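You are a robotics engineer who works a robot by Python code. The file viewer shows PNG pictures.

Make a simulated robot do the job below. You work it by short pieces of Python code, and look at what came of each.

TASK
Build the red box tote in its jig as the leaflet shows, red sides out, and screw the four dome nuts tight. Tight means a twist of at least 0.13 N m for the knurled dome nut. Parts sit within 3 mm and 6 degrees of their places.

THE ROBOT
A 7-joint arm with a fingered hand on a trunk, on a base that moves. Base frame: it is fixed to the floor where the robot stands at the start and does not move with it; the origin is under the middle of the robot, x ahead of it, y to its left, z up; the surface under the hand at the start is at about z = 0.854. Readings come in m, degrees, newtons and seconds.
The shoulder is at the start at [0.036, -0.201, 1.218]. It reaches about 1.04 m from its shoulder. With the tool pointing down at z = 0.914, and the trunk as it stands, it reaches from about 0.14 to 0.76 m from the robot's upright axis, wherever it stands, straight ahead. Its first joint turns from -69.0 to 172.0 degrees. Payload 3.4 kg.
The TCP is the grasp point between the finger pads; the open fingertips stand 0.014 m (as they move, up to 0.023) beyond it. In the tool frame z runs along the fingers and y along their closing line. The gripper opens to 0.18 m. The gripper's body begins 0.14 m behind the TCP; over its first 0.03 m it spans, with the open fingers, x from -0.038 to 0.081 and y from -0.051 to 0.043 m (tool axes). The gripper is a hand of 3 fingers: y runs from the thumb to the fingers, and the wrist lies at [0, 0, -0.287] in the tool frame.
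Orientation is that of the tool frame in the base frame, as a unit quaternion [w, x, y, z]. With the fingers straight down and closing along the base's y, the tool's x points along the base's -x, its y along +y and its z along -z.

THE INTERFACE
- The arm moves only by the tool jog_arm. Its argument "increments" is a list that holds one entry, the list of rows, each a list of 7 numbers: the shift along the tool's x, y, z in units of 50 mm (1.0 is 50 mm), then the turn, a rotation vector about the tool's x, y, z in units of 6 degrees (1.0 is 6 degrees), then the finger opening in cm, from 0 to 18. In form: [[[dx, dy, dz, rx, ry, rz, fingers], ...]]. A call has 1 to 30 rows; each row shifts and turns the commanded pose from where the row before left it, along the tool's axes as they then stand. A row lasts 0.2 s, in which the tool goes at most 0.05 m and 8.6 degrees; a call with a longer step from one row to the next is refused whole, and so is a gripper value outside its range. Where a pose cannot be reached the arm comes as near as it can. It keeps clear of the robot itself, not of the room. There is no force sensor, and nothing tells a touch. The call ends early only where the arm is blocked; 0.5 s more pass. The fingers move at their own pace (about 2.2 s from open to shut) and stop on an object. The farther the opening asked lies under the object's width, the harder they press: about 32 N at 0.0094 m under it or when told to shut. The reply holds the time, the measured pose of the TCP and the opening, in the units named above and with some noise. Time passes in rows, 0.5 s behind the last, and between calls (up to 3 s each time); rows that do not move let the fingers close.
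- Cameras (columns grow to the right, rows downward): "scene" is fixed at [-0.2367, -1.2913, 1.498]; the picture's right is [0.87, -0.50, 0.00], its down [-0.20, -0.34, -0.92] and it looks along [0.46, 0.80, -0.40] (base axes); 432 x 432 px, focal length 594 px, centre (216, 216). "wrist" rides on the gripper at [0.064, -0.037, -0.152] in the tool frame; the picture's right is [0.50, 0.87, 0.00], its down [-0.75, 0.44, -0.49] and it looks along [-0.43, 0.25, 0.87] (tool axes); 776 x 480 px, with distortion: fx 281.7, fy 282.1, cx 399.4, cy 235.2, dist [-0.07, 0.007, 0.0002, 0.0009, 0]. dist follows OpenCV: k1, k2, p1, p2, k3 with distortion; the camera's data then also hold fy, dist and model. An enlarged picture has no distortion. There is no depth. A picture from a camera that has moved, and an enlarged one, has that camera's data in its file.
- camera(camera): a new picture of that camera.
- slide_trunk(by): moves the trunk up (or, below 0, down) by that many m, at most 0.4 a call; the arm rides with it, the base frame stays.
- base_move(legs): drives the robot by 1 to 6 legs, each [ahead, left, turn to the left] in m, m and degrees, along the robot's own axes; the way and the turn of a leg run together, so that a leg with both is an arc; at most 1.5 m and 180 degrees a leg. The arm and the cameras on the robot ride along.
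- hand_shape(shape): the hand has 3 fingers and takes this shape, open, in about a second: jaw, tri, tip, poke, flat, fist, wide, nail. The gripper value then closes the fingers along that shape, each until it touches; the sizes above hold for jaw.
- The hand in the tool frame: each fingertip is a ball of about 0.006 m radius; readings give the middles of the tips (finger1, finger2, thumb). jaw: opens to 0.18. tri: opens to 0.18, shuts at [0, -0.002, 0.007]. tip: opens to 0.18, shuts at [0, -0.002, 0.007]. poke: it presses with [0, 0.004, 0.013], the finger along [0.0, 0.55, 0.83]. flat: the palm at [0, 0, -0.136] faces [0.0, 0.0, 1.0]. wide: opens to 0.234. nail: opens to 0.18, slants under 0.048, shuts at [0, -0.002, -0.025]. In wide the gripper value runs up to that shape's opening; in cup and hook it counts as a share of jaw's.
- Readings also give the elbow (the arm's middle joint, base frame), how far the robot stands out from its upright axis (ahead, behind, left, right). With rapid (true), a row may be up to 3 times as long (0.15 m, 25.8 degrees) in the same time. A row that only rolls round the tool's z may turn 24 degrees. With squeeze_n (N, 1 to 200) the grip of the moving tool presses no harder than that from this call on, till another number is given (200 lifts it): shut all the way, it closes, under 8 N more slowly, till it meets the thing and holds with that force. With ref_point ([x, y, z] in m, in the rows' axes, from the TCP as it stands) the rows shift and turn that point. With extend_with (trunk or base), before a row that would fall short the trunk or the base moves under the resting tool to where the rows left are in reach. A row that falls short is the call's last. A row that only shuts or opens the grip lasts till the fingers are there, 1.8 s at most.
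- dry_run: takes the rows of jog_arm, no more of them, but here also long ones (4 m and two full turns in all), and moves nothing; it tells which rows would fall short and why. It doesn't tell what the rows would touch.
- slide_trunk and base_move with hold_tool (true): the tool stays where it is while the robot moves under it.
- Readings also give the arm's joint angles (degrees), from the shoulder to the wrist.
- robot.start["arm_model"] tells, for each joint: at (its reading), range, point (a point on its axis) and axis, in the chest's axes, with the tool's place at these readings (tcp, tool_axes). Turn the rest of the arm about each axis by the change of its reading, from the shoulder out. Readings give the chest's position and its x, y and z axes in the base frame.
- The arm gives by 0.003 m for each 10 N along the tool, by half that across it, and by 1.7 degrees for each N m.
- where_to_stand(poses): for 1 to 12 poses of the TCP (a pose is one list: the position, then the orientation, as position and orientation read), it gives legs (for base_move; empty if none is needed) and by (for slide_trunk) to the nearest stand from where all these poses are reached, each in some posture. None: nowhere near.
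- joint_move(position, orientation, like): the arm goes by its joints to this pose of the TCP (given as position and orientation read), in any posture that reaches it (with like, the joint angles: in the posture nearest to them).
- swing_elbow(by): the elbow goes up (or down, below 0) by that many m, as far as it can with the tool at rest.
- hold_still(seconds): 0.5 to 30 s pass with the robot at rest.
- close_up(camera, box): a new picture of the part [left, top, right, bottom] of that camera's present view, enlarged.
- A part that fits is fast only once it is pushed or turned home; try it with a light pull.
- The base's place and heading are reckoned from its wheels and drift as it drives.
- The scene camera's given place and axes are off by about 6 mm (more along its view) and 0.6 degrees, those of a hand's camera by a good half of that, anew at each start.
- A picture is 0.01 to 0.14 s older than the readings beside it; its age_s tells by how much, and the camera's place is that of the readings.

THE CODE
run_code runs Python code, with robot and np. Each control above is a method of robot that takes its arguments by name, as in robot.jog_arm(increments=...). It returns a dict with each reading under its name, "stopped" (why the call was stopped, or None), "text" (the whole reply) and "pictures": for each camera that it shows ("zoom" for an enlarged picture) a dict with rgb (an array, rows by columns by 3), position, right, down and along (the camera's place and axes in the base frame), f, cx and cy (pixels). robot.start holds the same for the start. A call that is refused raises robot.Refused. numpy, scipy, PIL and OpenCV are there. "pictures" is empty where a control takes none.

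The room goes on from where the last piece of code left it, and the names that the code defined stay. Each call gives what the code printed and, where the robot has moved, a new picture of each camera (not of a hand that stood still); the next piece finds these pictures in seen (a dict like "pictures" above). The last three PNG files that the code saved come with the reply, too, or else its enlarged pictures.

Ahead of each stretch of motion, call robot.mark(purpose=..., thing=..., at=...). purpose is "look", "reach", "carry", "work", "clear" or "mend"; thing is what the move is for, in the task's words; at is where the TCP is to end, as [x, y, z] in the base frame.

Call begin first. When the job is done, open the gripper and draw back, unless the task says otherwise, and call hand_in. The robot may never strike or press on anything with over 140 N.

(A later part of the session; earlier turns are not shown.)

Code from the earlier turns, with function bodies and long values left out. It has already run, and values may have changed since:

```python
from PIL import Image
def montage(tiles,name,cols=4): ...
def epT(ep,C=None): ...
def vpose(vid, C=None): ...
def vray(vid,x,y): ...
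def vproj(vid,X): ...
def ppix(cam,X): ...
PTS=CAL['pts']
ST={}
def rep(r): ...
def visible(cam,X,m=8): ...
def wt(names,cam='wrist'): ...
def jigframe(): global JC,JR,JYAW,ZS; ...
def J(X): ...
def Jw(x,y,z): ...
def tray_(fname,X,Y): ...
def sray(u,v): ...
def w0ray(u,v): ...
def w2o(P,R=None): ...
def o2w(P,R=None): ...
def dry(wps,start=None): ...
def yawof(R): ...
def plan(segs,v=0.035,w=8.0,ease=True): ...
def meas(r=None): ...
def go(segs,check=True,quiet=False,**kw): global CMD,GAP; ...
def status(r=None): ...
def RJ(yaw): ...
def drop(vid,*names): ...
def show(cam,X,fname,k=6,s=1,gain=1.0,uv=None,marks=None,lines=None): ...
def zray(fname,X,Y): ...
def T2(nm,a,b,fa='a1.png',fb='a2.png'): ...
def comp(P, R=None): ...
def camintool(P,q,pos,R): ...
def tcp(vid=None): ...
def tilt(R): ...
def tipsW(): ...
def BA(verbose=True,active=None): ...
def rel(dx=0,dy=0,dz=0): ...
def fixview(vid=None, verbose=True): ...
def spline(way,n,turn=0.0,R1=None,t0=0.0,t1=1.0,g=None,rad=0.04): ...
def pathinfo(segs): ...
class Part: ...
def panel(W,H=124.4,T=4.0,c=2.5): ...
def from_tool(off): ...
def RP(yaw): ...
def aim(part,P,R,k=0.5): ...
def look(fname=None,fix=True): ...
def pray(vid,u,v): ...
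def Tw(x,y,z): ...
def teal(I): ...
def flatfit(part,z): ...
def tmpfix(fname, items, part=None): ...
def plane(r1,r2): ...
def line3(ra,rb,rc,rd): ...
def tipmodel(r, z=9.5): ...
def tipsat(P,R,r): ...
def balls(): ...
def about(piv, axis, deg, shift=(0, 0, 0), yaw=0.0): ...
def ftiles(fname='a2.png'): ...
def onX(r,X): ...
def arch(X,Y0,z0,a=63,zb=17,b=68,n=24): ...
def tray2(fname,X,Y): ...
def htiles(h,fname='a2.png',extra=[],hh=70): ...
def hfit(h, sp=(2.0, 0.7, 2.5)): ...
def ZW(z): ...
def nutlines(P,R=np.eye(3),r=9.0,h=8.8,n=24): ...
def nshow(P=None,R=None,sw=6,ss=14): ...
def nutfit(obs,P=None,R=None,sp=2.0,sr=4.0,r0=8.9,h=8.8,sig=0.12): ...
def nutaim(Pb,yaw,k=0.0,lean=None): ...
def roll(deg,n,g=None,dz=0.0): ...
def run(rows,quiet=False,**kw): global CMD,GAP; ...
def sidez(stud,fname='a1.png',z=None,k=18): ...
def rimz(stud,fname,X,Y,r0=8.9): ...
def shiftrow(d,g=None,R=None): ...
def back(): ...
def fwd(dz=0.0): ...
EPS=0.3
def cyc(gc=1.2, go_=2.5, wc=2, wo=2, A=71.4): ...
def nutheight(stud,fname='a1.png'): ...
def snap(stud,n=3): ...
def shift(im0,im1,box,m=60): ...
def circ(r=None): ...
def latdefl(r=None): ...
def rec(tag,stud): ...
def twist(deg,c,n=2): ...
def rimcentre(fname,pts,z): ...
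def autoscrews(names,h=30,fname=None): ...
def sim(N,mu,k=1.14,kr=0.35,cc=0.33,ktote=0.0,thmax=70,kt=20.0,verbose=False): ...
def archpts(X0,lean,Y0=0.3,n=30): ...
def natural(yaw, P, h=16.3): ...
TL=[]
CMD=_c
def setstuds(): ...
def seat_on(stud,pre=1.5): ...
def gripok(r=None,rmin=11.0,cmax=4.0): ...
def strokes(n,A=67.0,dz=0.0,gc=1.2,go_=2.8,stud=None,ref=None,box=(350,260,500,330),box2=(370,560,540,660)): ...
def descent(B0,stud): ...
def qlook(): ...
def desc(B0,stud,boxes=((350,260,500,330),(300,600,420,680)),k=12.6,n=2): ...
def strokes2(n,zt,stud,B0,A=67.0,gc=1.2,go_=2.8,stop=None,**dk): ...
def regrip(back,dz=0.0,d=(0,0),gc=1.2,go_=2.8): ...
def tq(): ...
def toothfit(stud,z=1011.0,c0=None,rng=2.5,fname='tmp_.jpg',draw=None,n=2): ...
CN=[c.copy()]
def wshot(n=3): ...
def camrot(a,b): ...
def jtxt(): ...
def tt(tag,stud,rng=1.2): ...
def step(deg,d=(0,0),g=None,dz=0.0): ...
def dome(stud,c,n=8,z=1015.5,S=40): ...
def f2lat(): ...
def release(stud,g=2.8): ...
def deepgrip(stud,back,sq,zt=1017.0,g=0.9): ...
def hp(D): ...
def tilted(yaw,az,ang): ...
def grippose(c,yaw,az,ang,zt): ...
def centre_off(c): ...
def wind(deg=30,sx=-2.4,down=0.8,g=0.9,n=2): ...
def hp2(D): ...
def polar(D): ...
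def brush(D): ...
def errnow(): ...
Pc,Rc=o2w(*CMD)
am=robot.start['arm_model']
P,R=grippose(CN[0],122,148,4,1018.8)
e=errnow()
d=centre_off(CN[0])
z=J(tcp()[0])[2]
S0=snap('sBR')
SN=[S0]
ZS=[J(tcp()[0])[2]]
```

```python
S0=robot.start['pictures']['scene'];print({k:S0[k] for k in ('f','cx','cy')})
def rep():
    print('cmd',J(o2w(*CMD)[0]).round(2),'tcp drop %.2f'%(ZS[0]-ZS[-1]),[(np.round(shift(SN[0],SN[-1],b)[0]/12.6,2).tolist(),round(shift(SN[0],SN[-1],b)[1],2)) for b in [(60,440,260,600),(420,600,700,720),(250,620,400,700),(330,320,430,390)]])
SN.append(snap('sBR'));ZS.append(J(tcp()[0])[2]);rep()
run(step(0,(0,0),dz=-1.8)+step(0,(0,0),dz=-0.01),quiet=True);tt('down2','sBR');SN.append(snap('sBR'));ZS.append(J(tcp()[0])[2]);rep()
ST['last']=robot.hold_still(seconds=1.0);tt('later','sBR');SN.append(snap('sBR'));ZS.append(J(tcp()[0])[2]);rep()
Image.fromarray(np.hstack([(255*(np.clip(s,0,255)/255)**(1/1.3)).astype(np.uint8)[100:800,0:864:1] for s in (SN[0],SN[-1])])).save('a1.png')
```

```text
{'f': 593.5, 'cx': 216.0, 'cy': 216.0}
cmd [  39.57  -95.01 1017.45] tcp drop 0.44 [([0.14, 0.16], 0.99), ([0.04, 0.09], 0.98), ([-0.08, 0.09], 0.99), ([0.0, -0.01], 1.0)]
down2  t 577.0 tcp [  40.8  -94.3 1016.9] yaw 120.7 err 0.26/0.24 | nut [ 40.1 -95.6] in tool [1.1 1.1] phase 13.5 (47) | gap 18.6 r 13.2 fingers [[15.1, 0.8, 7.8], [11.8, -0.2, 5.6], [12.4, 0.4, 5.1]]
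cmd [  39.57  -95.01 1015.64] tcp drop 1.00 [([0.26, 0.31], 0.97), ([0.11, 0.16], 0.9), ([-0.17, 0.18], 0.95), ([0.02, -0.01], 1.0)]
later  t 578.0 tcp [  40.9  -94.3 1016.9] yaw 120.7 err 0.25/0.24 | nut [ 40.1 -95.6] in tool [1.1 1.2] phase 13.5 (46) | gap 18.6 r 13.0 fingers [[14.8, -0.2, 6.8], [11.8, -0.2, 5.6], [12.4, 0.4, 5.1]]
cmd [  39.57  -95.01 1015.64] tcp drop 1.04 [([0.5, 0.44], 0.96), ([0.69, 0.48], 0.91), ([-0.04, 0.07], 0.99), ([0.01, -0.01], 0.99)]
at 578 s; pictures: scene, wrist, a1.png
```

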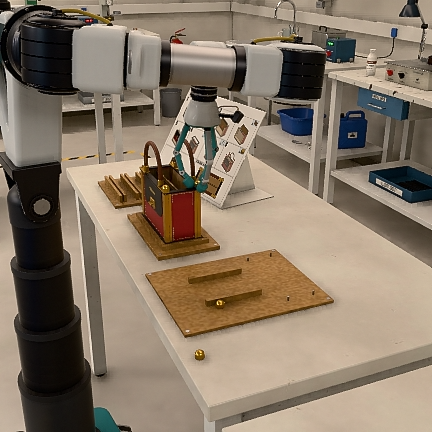

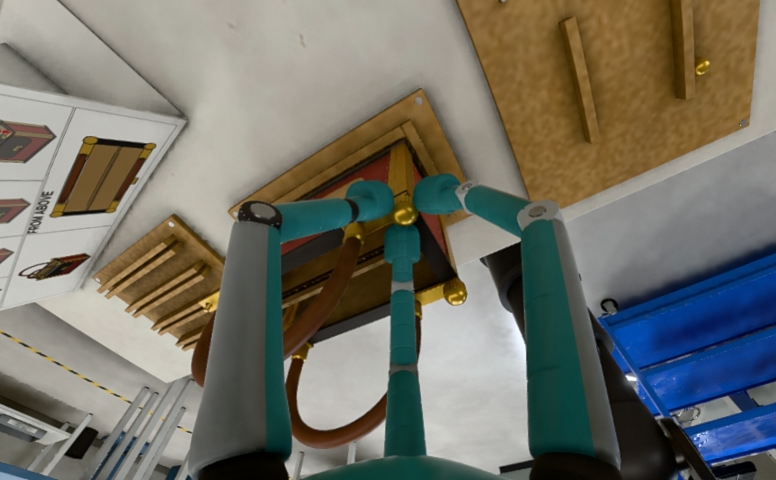

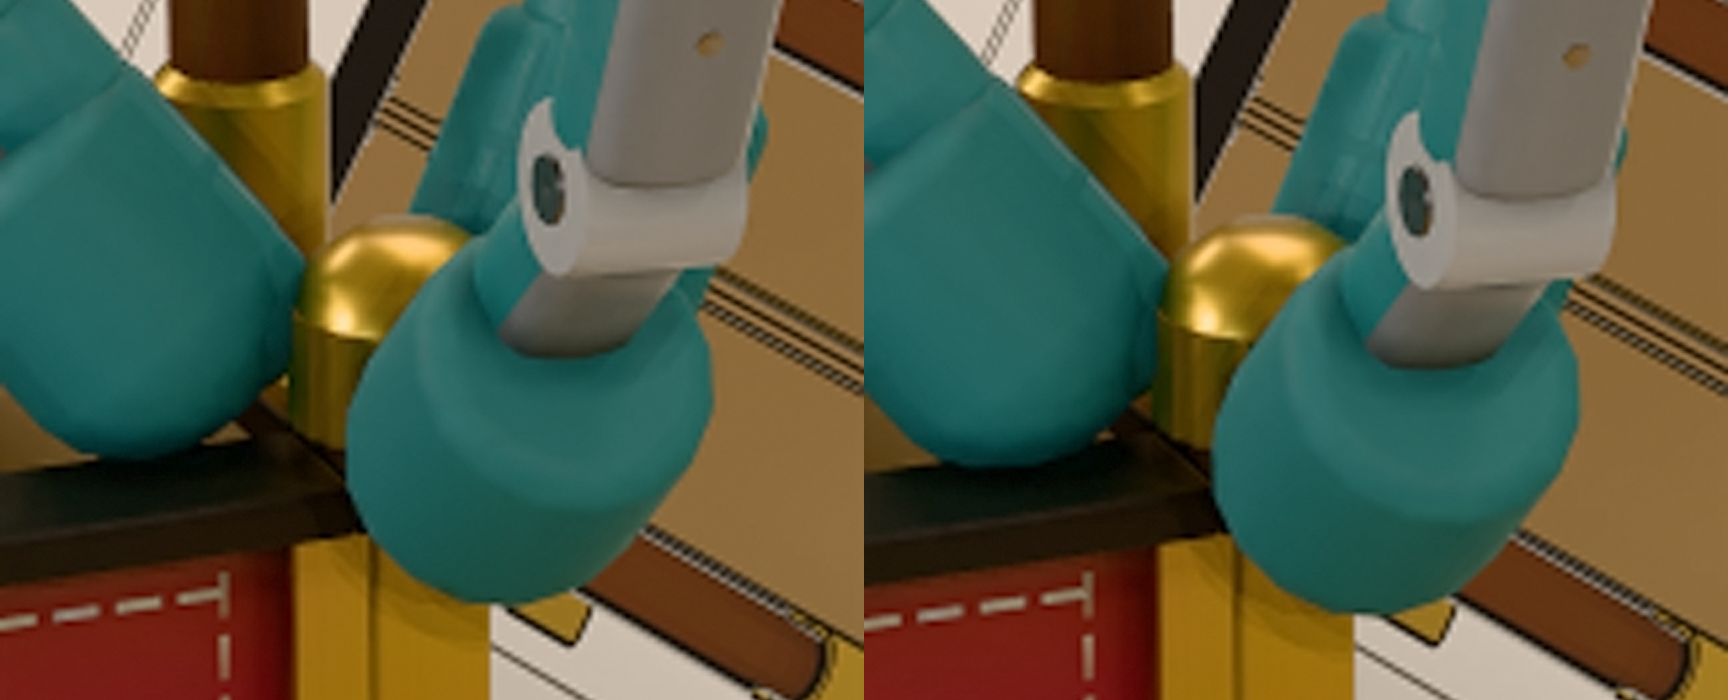

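```python
for i in range(2):
    run(step(0,(0,0),dz=-1.8)+step(0,(0,0),dz=-0.01),quiet=True);tt('down%d'%(3+i),'sBR');SN.append(snap('sBR'));ZS.append(J(tcp()[0])[2]);rep()
    if ZS[-2]-ZS[-1]>1.2: break
Image.fromarray(np.hstack([(255*(np.clip(s,0,255)/255)**(1/1.3)).astype(np.uint8)[100:800,100:764] for s in (SN[0],SN[-2],SN[-1])])).save('a1.png')
```

```text
down3  t 578.5 tcp [  41.   -93.9 1016.5] yaw 120.7 err 0.27/0.24 | nut [ 40.  -95.2] in tool [1.  1.3] phase 13.2 (50) | gap 18.8 r 13.0 fingers [[14.8, -0.2, 6.8], [11.8, -0.2, 5.6], [12.4, 0.4, 5.1]]
cmd [  39.57  -95.01 1013.83] tcp drop 1.46 [([1.06, 0.7], 0.95), ([1.33, 0.86], 0.86), ([0.01, 0.12], 0.97), ([0.14, -0.01], 0.99)]
down4  t 579.0 tcp [  40.5  -94.3 1015.7] yaw 120.7 err 0.26/0.25 | nut [ 39.8 -95.6] in tool [1.1 1.2] phase 13.0 (53) | gap 19.3 r 13.0 fingers [[14.8, -0.2, 6.8], [11.8, -0.2, 5.6], [12.4, 0.4, 5.1]]
cmd [  39.57  -95.01 1012.02] tcp drop 2.28 [([0.98, 1.15], 0.94), ([2.17, 1.32], 0.77), ([-0.19, 0.22], 0.91), ([0.09, 0.01], 0.99)]
at 579 s; pictures: scene, wrist, a1.png
```

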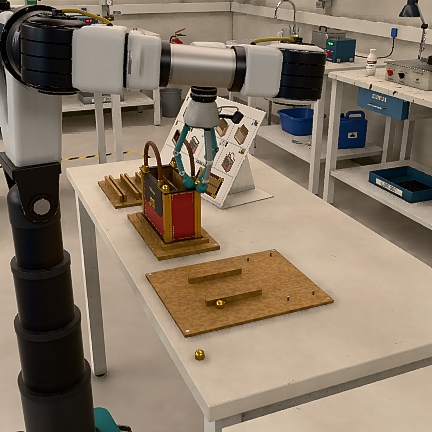

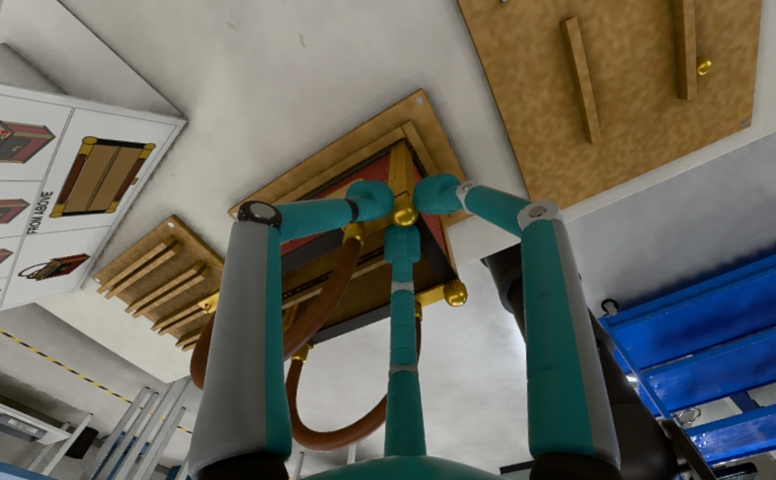

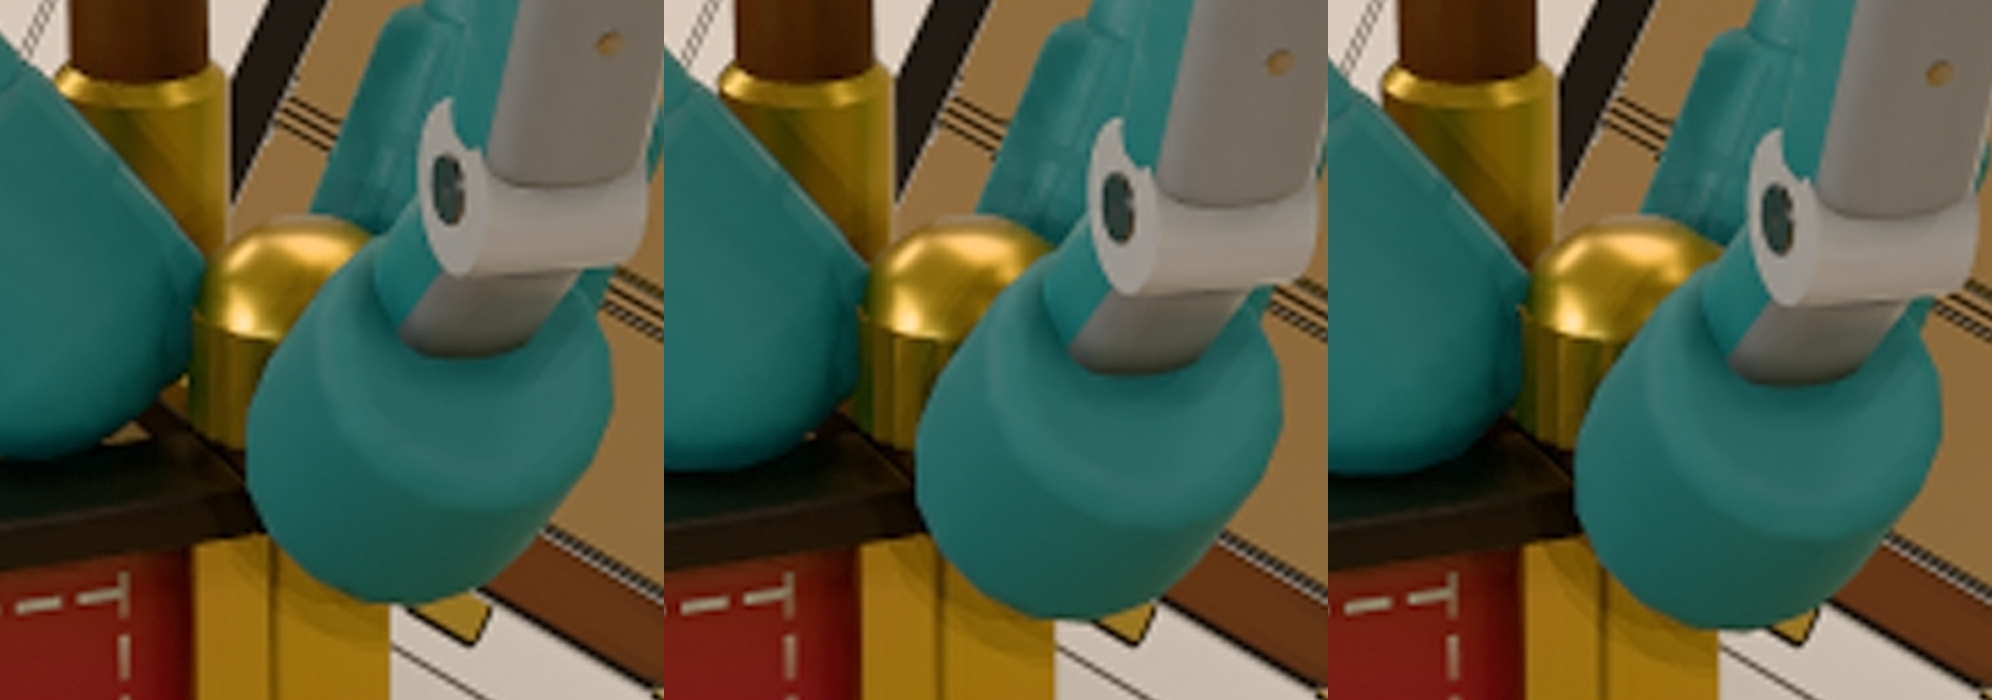

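```python
montage([TL[1],TL[2],TL[3],TL[4],TL[5],TL[6]],'a2.png',3)
show('scene',PTS['sBR']+[0,0,-0.004],'a1.png',k=18,s=2,gain=1.6,marks=balls())
show('wrist',Jw(40,-95.5,1006),'a3.png',k=5,s=2,gain=1.5,marks=balls())
```

```text
at 579 s; pictures: a2.png, a1.png, a3.png
```

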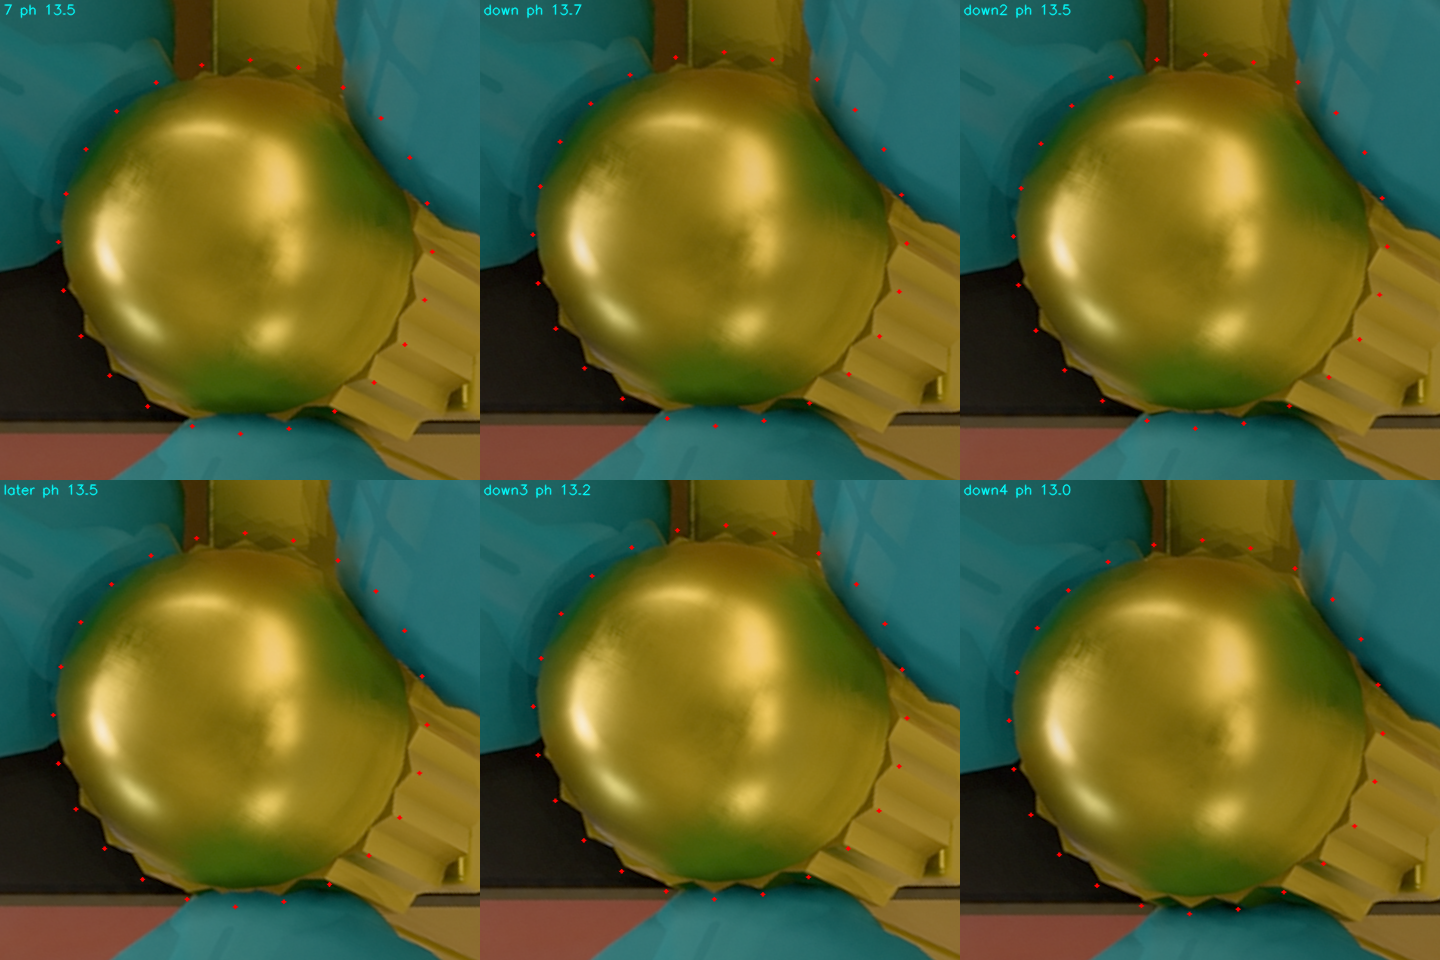

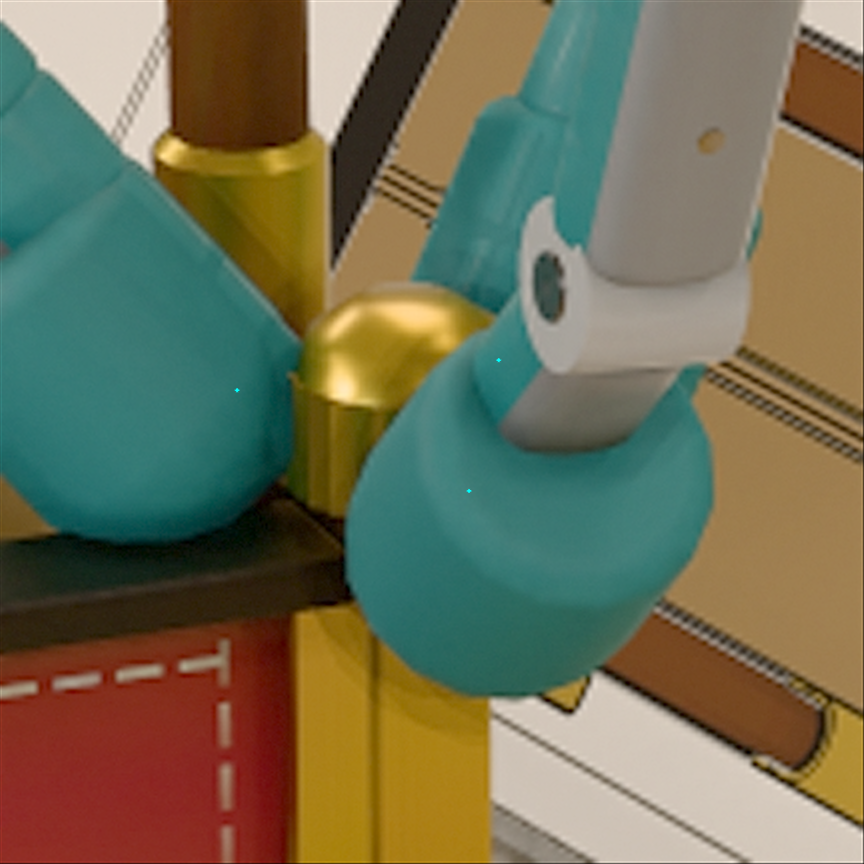

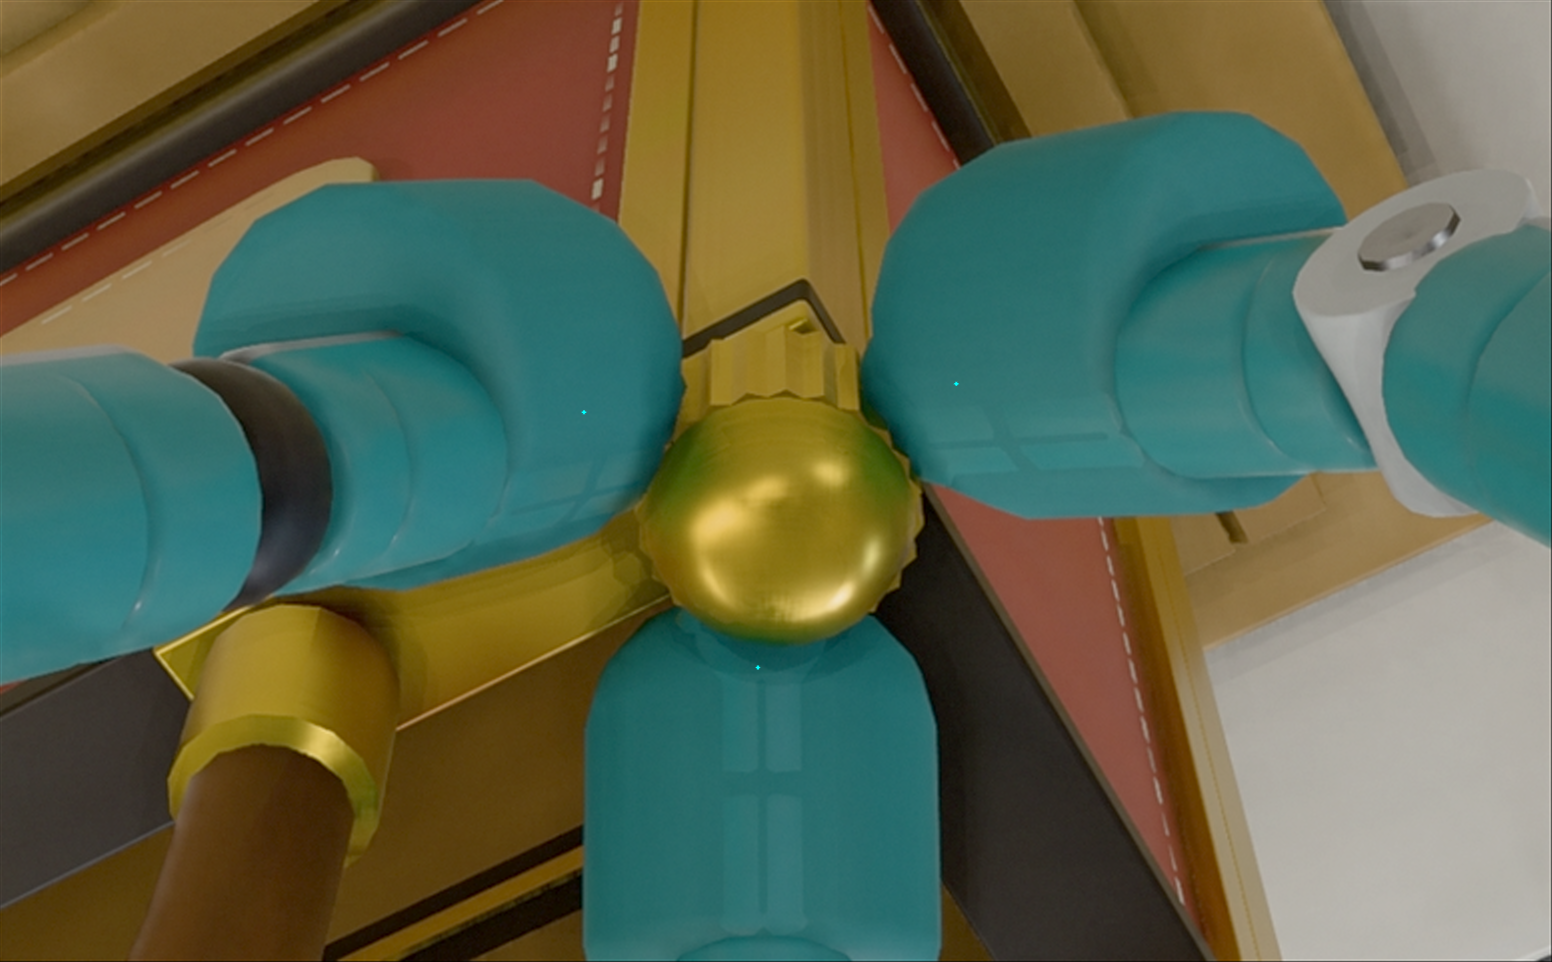

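```python
SN=[snap('sBR')];ZS=[J(tcp()[0])[2]];TL.clear()
for dz in (4.0,1.8,1.8):
    run(step(0,(0,0),dz=dz)+step(0,(0,0),dz=0.01),quiet=True);tt('up','sBR');SN.append(snap('sBR'));ZS.append(J(tcp()[0])[2]);rep()
    if shift(SN[0],SN[-1],(330,320,430,390))[0][1]<-12: break
Image.fromarray(np.hstack([(255*(np.clip(s,0,255)/255)**(1/1.3)).astype(np.uint8)[200:800,100:600] for s in SN])).save('a1.png')
```

```text
up     t 579.5 tcp [  41.2  -93.7 1016.6] yaw 120.7 err 0.27/0.24 | nut [ 40.4 -95.1] in tool [1.1 1.2] phase 13.5 (47) | gap 19.3 r 13.1 fingers [[15.0, 0.8, 5.7], [11.8, -0.2, 5.6], [12.4, 0.4, 5.1]]
cmd [  39.57  -95.01 1016.03] tcp drop -0.90 [([0.12, -0.48], 0.99), ([-1.36, -0.84], 0.94), ([-0.06, 0.06], 0.98), ([0.05, -0.06], 0.99)]
up     t 580.3 tcp [  40.7  -94.4 1017.4] yaw 120.7 err 0.23/0.40 | nut [ 39.8 -95.5] in tool [0.9 1.1] phase 13.2 (46) | gap 19.2 r 13.3 fingers [[15.3, 1.0, 7.2], [11.8, -0.2, 5.6], [12.4, 0.4, 5.1]]
cmd [  39.57  -95.01 1017.84] tcp drop -1.75 [([0.21, -0.92], 0.97), ([-1.39, -0.96], 0.86), ([0.21, -0.28], 0.95), ([-0.02, -0.07], 0.99)]
up     t 581.3 tcp [  41.2  -93.7 1018.5] yaw 120.7 err 0.24/0.40 | nut [ 40.5 -95. ] in tool [1.2 1.1] phase 14.1 (45) | gap 18.0 r 13.6 fingers [[14.3, -0.6, 7.2], [13.1, 1.1, 6.0], [13.3, 0.1, 5.6]]
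cmd [  39.57  -95.01 1019.65] tcp drop -2.85 [([0.35, -1.71], 0.92), ([-0.06, -2.47], 0.75), ([0.36, -0.34], 0.88), ([0.11, -0.12], 0.98)]
at 581 s; pictures: scene, wrist, a1.png
```

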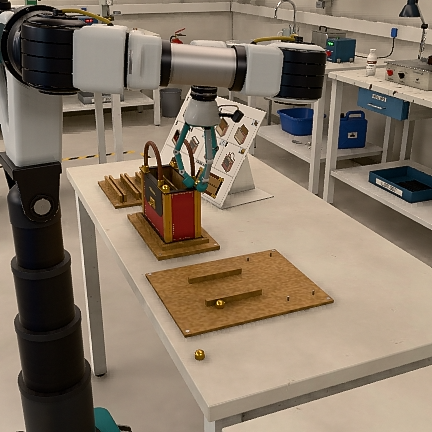

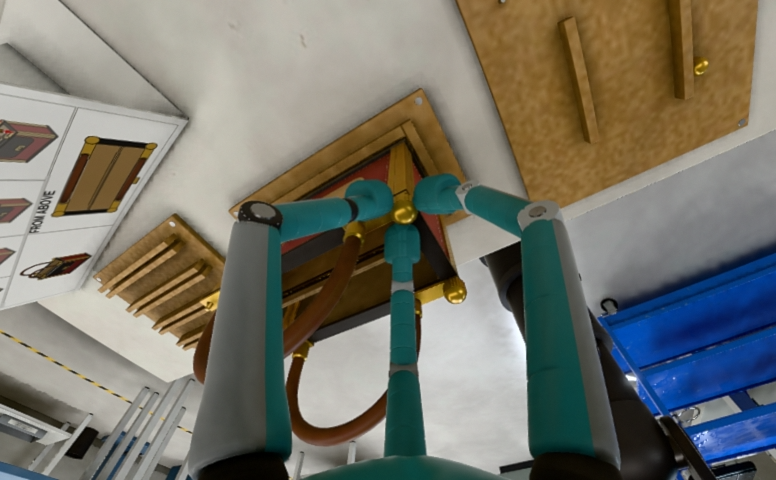

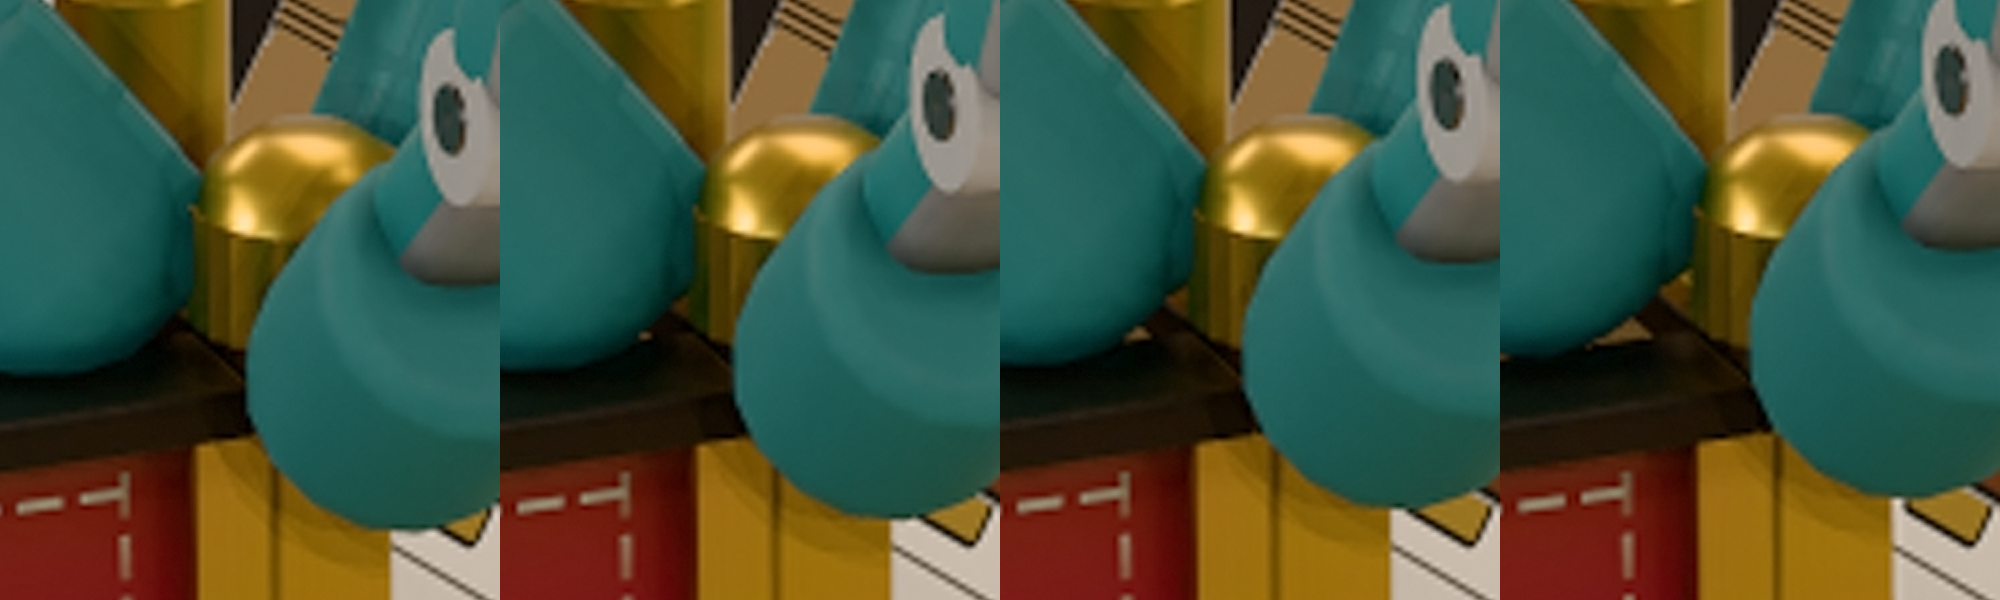

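```python
SN=[SN[-1]];ZS=[ZS[-1]];TL.clear()
for dz in (1.6,1.6):
    run(step(0,(0,0),dz=dz)+step(0,(0,0),dz=0.01),quiet=True);tt('up','sBR');SN.append(snap('sBR'));ZS.append(J(tcp()[0])[2]);rep()
    if shift(SN[0],SN[-1],(330,320,430,390))[0][1]<-10: break
Image.fromarray(np.hstack([(255*(np.clip(s,0,255)/255)**(1/1.3)).astype(np.uint8)[200:800,100:700] for s in SN])).save('a1.png')
```

```text
up     t 582.2 tcp [  40.9  -93.4 1019.6] yaw 120.7 err 0.24/0.40 | nut [ 40.  -94.5] in tool [1.  1.1] phase 13.4 (45) | gap 18.6 r 13.3 fingers [[14.3, -0.6, 7.2], [12.1, 0.4, 6.2], [13.3, 0.1, 5.6]]
cmd [  39.57  -95.01 1021.26] tcp drop -1.05 [([-0.07, -1.03], 0.97), ([-0.08, -0.1], 0.82), ([-0.28, -0.9], 0.99), ([-0.32, -0.95], 0.97)]
at 582 s; pictures: scene, wrist, a1.png
```

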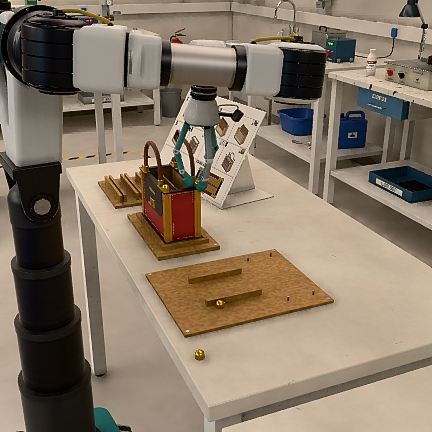

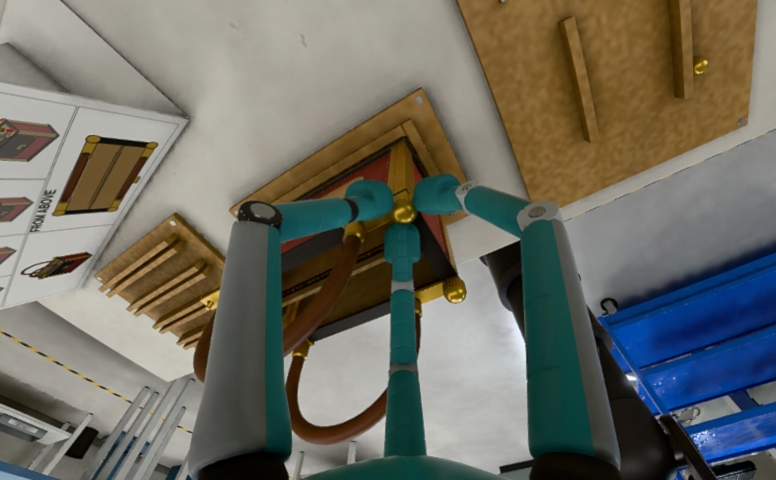

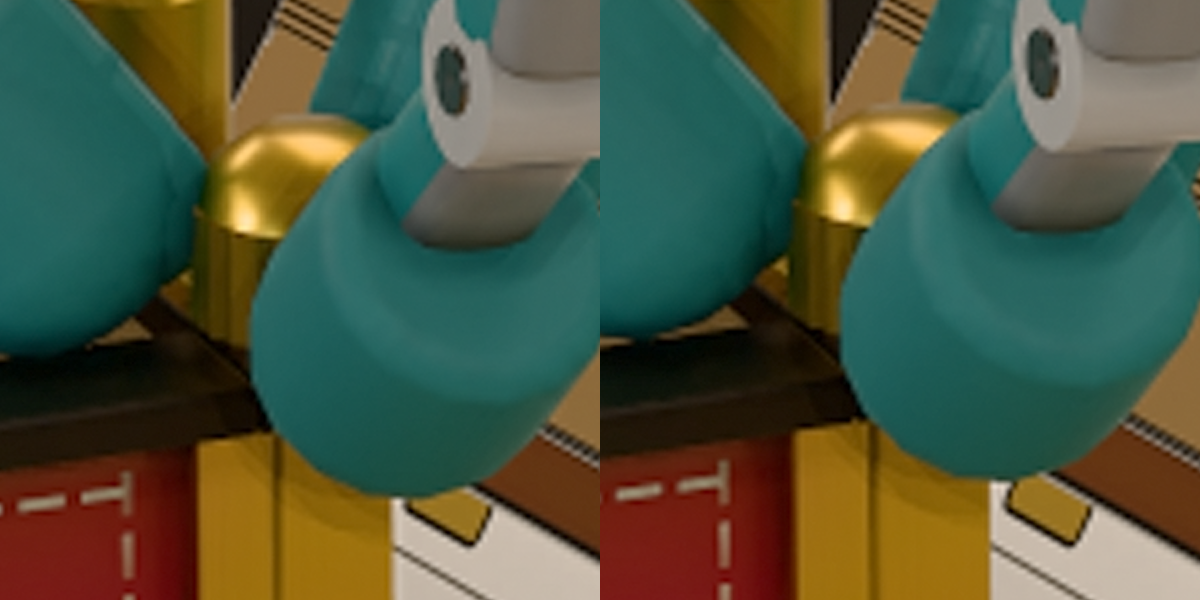

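```python
TL.clear()
run(step(0,(0,0),dz=-2.2)+step(EPS,(0,0),dz=-0.3,g=2.9)+roll(EPS,1,2.9),quiet=True);tt('open','sBR',rng=2)
P,R=grippose(CN[0],147,100,4,1017.8);e=errnow();print((e@JR*1000).round(1))
r=go([dict(P=P-0.8*e,R=R,n=2,ease=False)],quiet=True,rapid=True);tt('open','sBR');d=centre_off(CN[0]);print(d,f2lat())
z=J(tcp()[0])[2]
run(step(EPS,0.7*d,g=2.1,dz=np.clip(1017.8-z,-1,1)*0.7)+roll(EPS*4,4,1.2),quiet=True,squeeze_n=7.5);tt('7.5','sBR');print(f2lat(),centre_off(CN[0]))
if 12<circ()[1]<14.3 and np.linalg.norm(centre_off(CN[0]))<1.4:
    r=run([[0,0,0.6/50,0,0,EPS/6,1.2]]+[[-0.6/50,0,0,0,0,24/6-1e-3,1.2]]*2,quiet=True,squeeze_n=12);tt('+48','sBR',rng=1.5);print(f2lat(),jtxt())
montage(TL,'a2.png',4);sidez('sBR')
```

```text
open   t 583.6 tcp [  40.8  -93.1 1018. ] yaw 120.2 err 0.33/0.42 | nut [ 40.3 -95.2] in tool [2.1 1.3] phase 13.5 (69) | gap 27.1 r 18.5 fingers [[20.9, -1.2, 7.3], [17.7, -0.4, 7.0], [16.7, -0.3, 6.4]]
[ 1.2  1.9 -0.8]
open   t 584.8 tcp [  41.   -94.6 1017.3] yaw 147.2 err 0.12/0.11 | nut [ 40.7 -95. ] in tool [0.2 0.9] phase 12.9 (69) | gap 29.0 r 21.1 fingers [[21.6, 0.2, 6.5], [21.1, -0.7, 6.9], [20.7, -0.2, 7.0]]
[-0.5778  0.2775] (np.float64(-1.41), 273)
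7.5    t 586.3 tcp [  40.1  -95.2 1017.8] yaw 145.8 err 0.23/0.27 | nut [ 40.4 -95. ] in tool [0.5 0.1] phase 13.9 (47) | gap 19.8 r 13.4 fingers [[14.0, 0.0, 6.5], [12.4, 0.3, 5.8], [13.8, 0.2, 6.2]]
(np.float64(-1.13), 284) [0.1773 0.8373]
+48    t 587.6 tcp [  39.8  -95.5 1017.2] yaw 97.3 err 0.11/0.10 | nut [ 40.4 -95.1] in tool [ 0.1 -0.6] phase 12.3 (35) | gap 19.7 r 12.8 fingers [[11.7, -5.1, 5.6], [12.2, -3.3, 6.4], [13.1, -0.8, 5.1]]
(np.float64(-3.75), 286) [84.6, 26.1, -93.1, 107.8, -95.9, 82.6, 81.7]
at 588 s; pictures: scene, wrist, a2.png, a1.png
```

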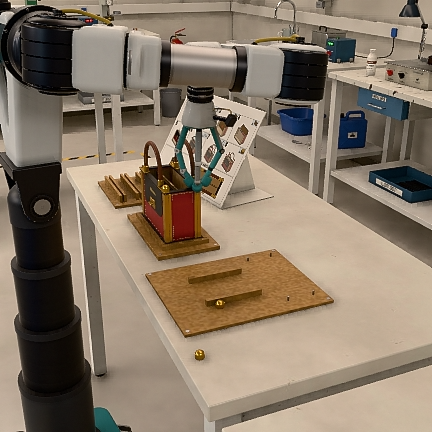

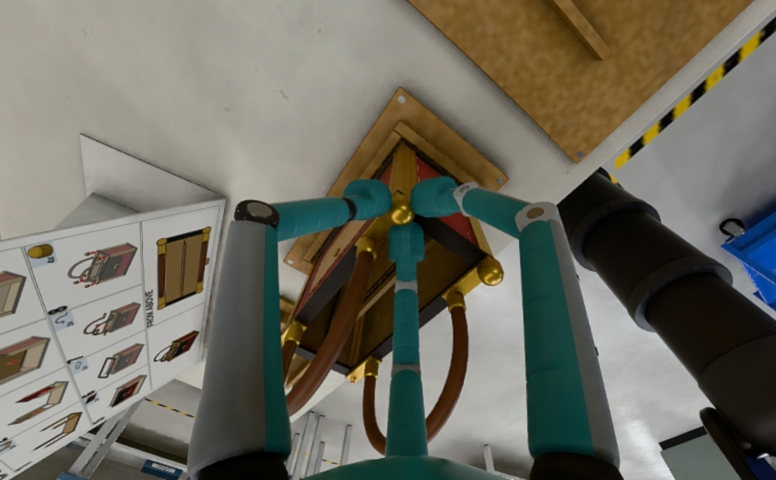

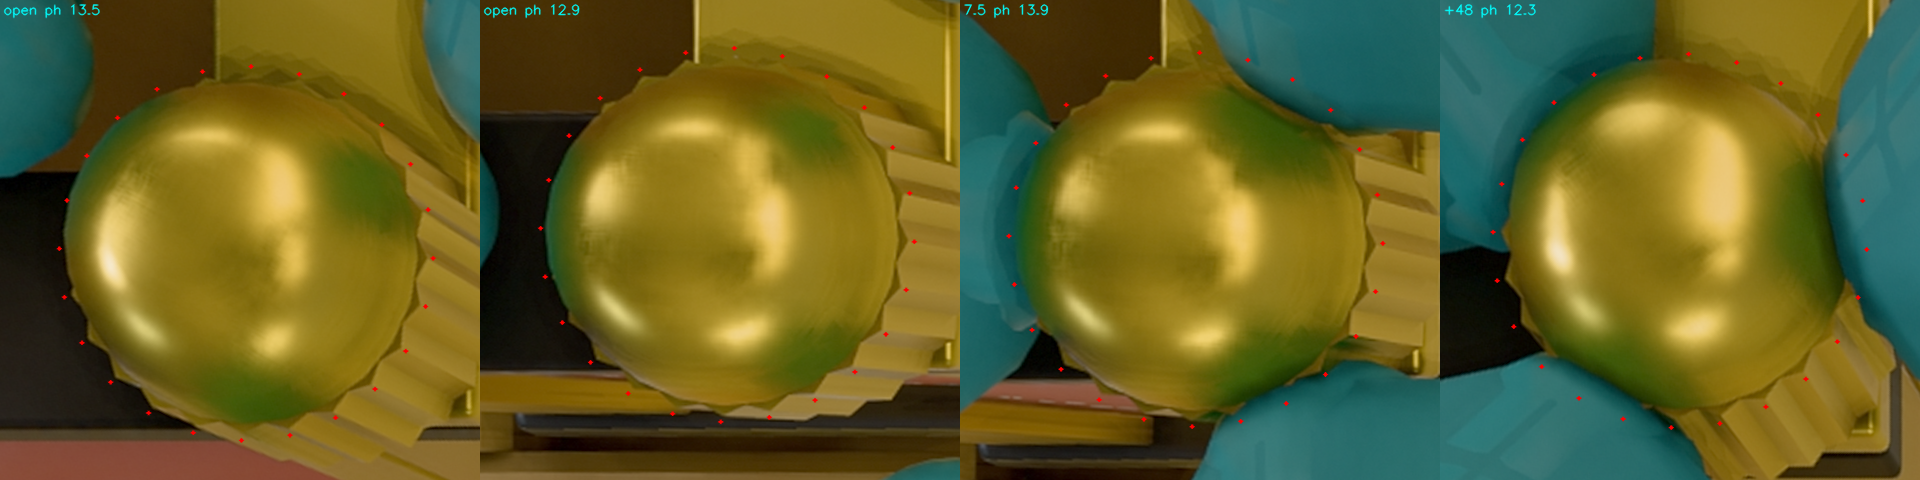

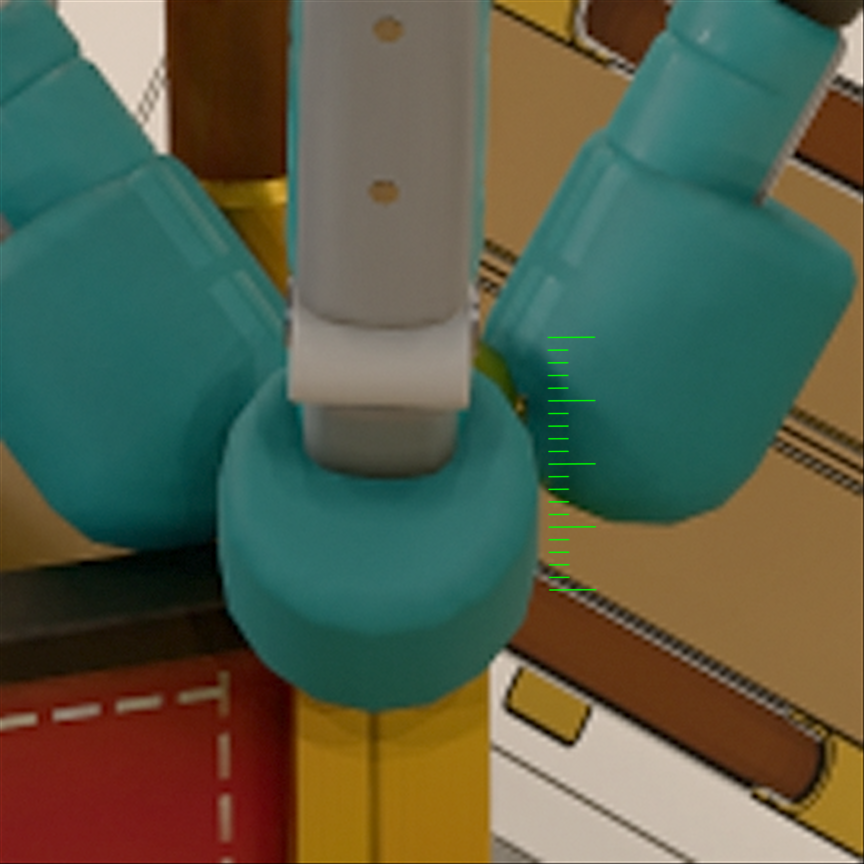

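```python
robot.mark(purpose="clear",thing="dome nut",at=[float(v) for v in CMD[0]])
TL.clear()
run(roll(1.5,1,2.9)+roll(EPS,1,2.9),quiet=True);tt('open','sBR',rng=2)
cFR,ph,s=toothfit('sFR',c0=(-41.5,-95.3),rng=2.5,draw='FR');print(cFR,ph,s)
montage(TL,'a2.png',4);show('scene',Jw(0,-95,1005),'a1.png',k=6,s=2,gain=1.3)
```

```text
open   t 588.8 tcp [  39.2  -94.1 1017.6] yaw 95.7 err 0.31/0.27 | nut [ 40.  -96.5] in tool [ 2.9 -0.6] phase 12.3 (66) | gap 27.6 r 16.4 fingers [[16.6, -0.0, 5.6], [14.8, -2.6, 6.2], [17.5, -0.4, 5.5]]
[-42.2029 -95.9423] 11.007808906908174 65.44028403536524
at 589 s; pictures: scene, wrist, a2.png, a1.png
```

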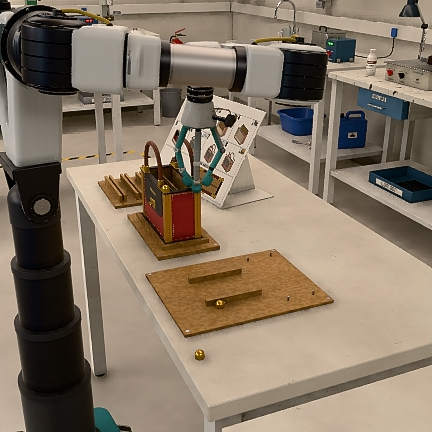

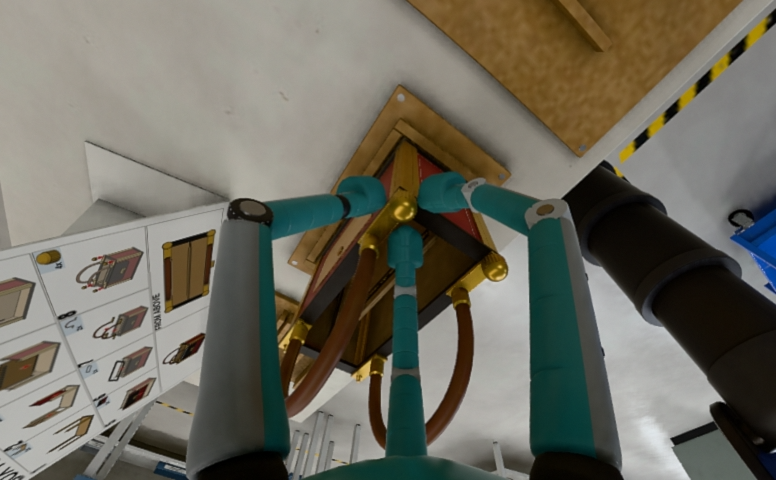

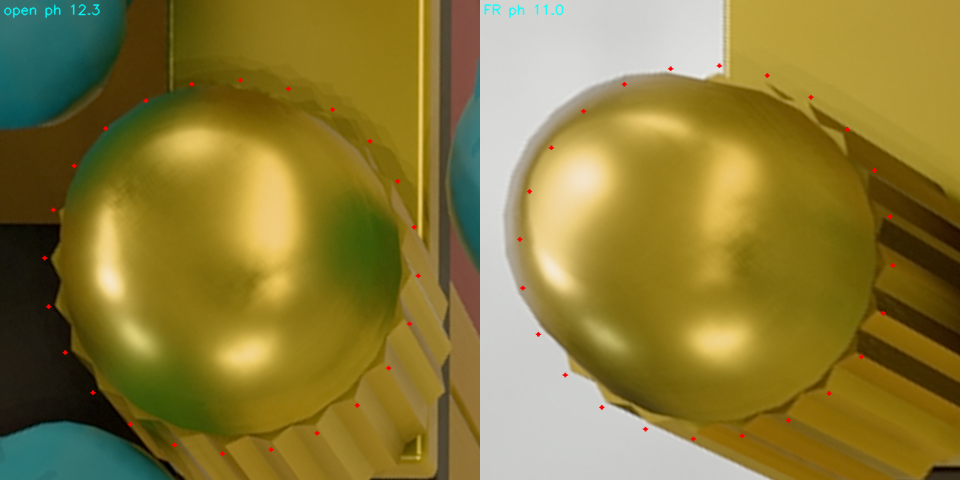

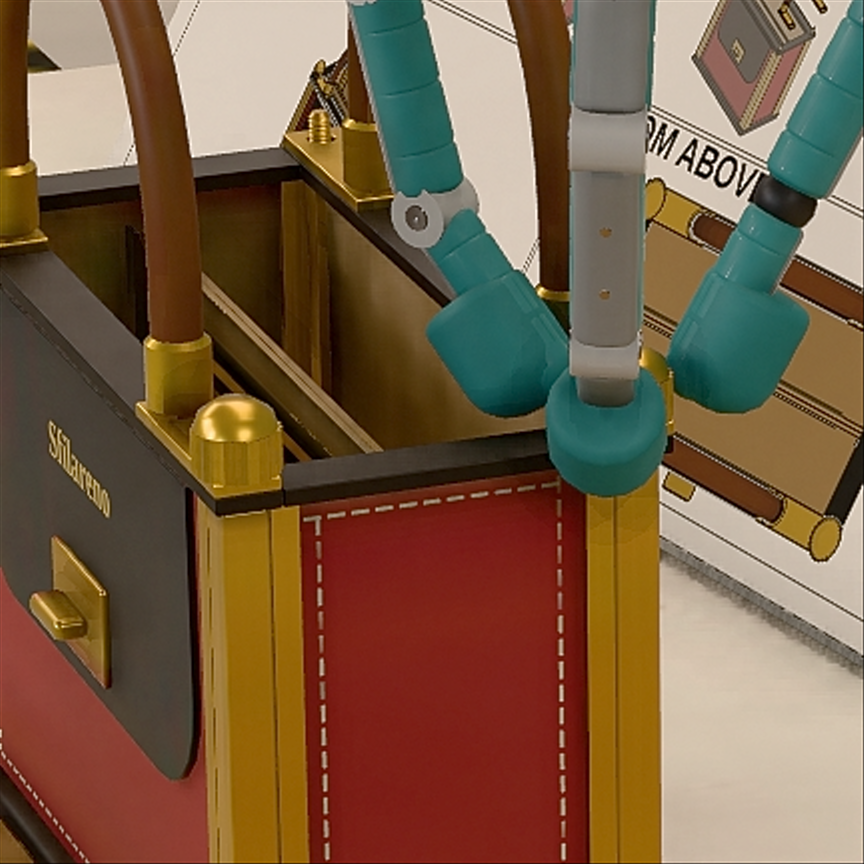

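```python
PTS['sBR']=Jw(40.0,-96.3,1009.1);PTS['sFR']=Jw(-42.1,-95.9,1009.1)
P,R=grippose(cFR,148,75,4,1019.0);e=np.array(JR@[1.0,1.2,-0.5])/1000;P=P-e
robot.mark(purpose="reach",thing="dome nut",at=w2o(P).tolist())
way=[rel(0,0,14),Jw(36,-118,1046),Jw(-41,-120,1046),P+[0,0,0.024],P]
segs=[dict(P=rel(0,0,0.3),n=1,ease=False,g=3.0)]
segs+=spline(way,13,R1=R,t0=0.25,t1=0.8,g=3.0,rad=0.02)
for s in segs: print(J(s['P']).round(1),end=' ')
r=go(segs,rapid=True);CN[0]=cFR;TL.clear();tt('open','sFR',rng=2);print(centre_off(CN[0]))
montage(TL,'a2.png',4);sidez('sFR')
```

```text
[  38.   -95.  1018.6] [  38.   -95.  1021.3] [  37.9  -96.4 1028.4] [  37.3 -103.5 1037.2] [  31.8 -114.9 1044.1] [  17.7 -118.4 1046. ] [   2.8 -118.9 1046. ] [ -12.2 -119.3 1046. ] [ -27.1 -119.3 1046. ] [ -40.4 -113.5 1045.3] [ -43.2 -100.4 1040.5] [ -43.6  -96.7 1029.8] [ -43.6  -96.4 1022.6] [ -43.6  -96.4 1019.6] t 592.1 jig [ -42.9  -95.6 1020.2] yaw 148.26 err mm [0.8 0.9 0.6] err deg [-0.05 -0.27  0.22] gap 0.0282 q [85.4, 23.1, -94.7, 120.5, -99.4, 83.4, 47.1] 
   tips [[18.0, 11.2, 8.4], [-17.1, 9.7, 6.3], [-0.1, -20.2, 8.0]] base [-0.0032, -0.1417, -0.2] chest [0.0049, -0.1467, 1.368]
open   t 592.1 tcp [ -41.8  -95.9 1019.3] yaw 148.1 err 0.10/0.23 | nut [-41.9 -96.2] in tool [0.3 0.9] phase 11.3 (74) | gap 28.2 r 20.4 fingers [[21.2, 0.7, 8.4], [19.7, 0.1, 6.3], [20.2, -0.1, 8.0]]
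[-0.5438  0.401 ]
at 592 s; pictures: scene, wrist, a2.png, a1.png
```

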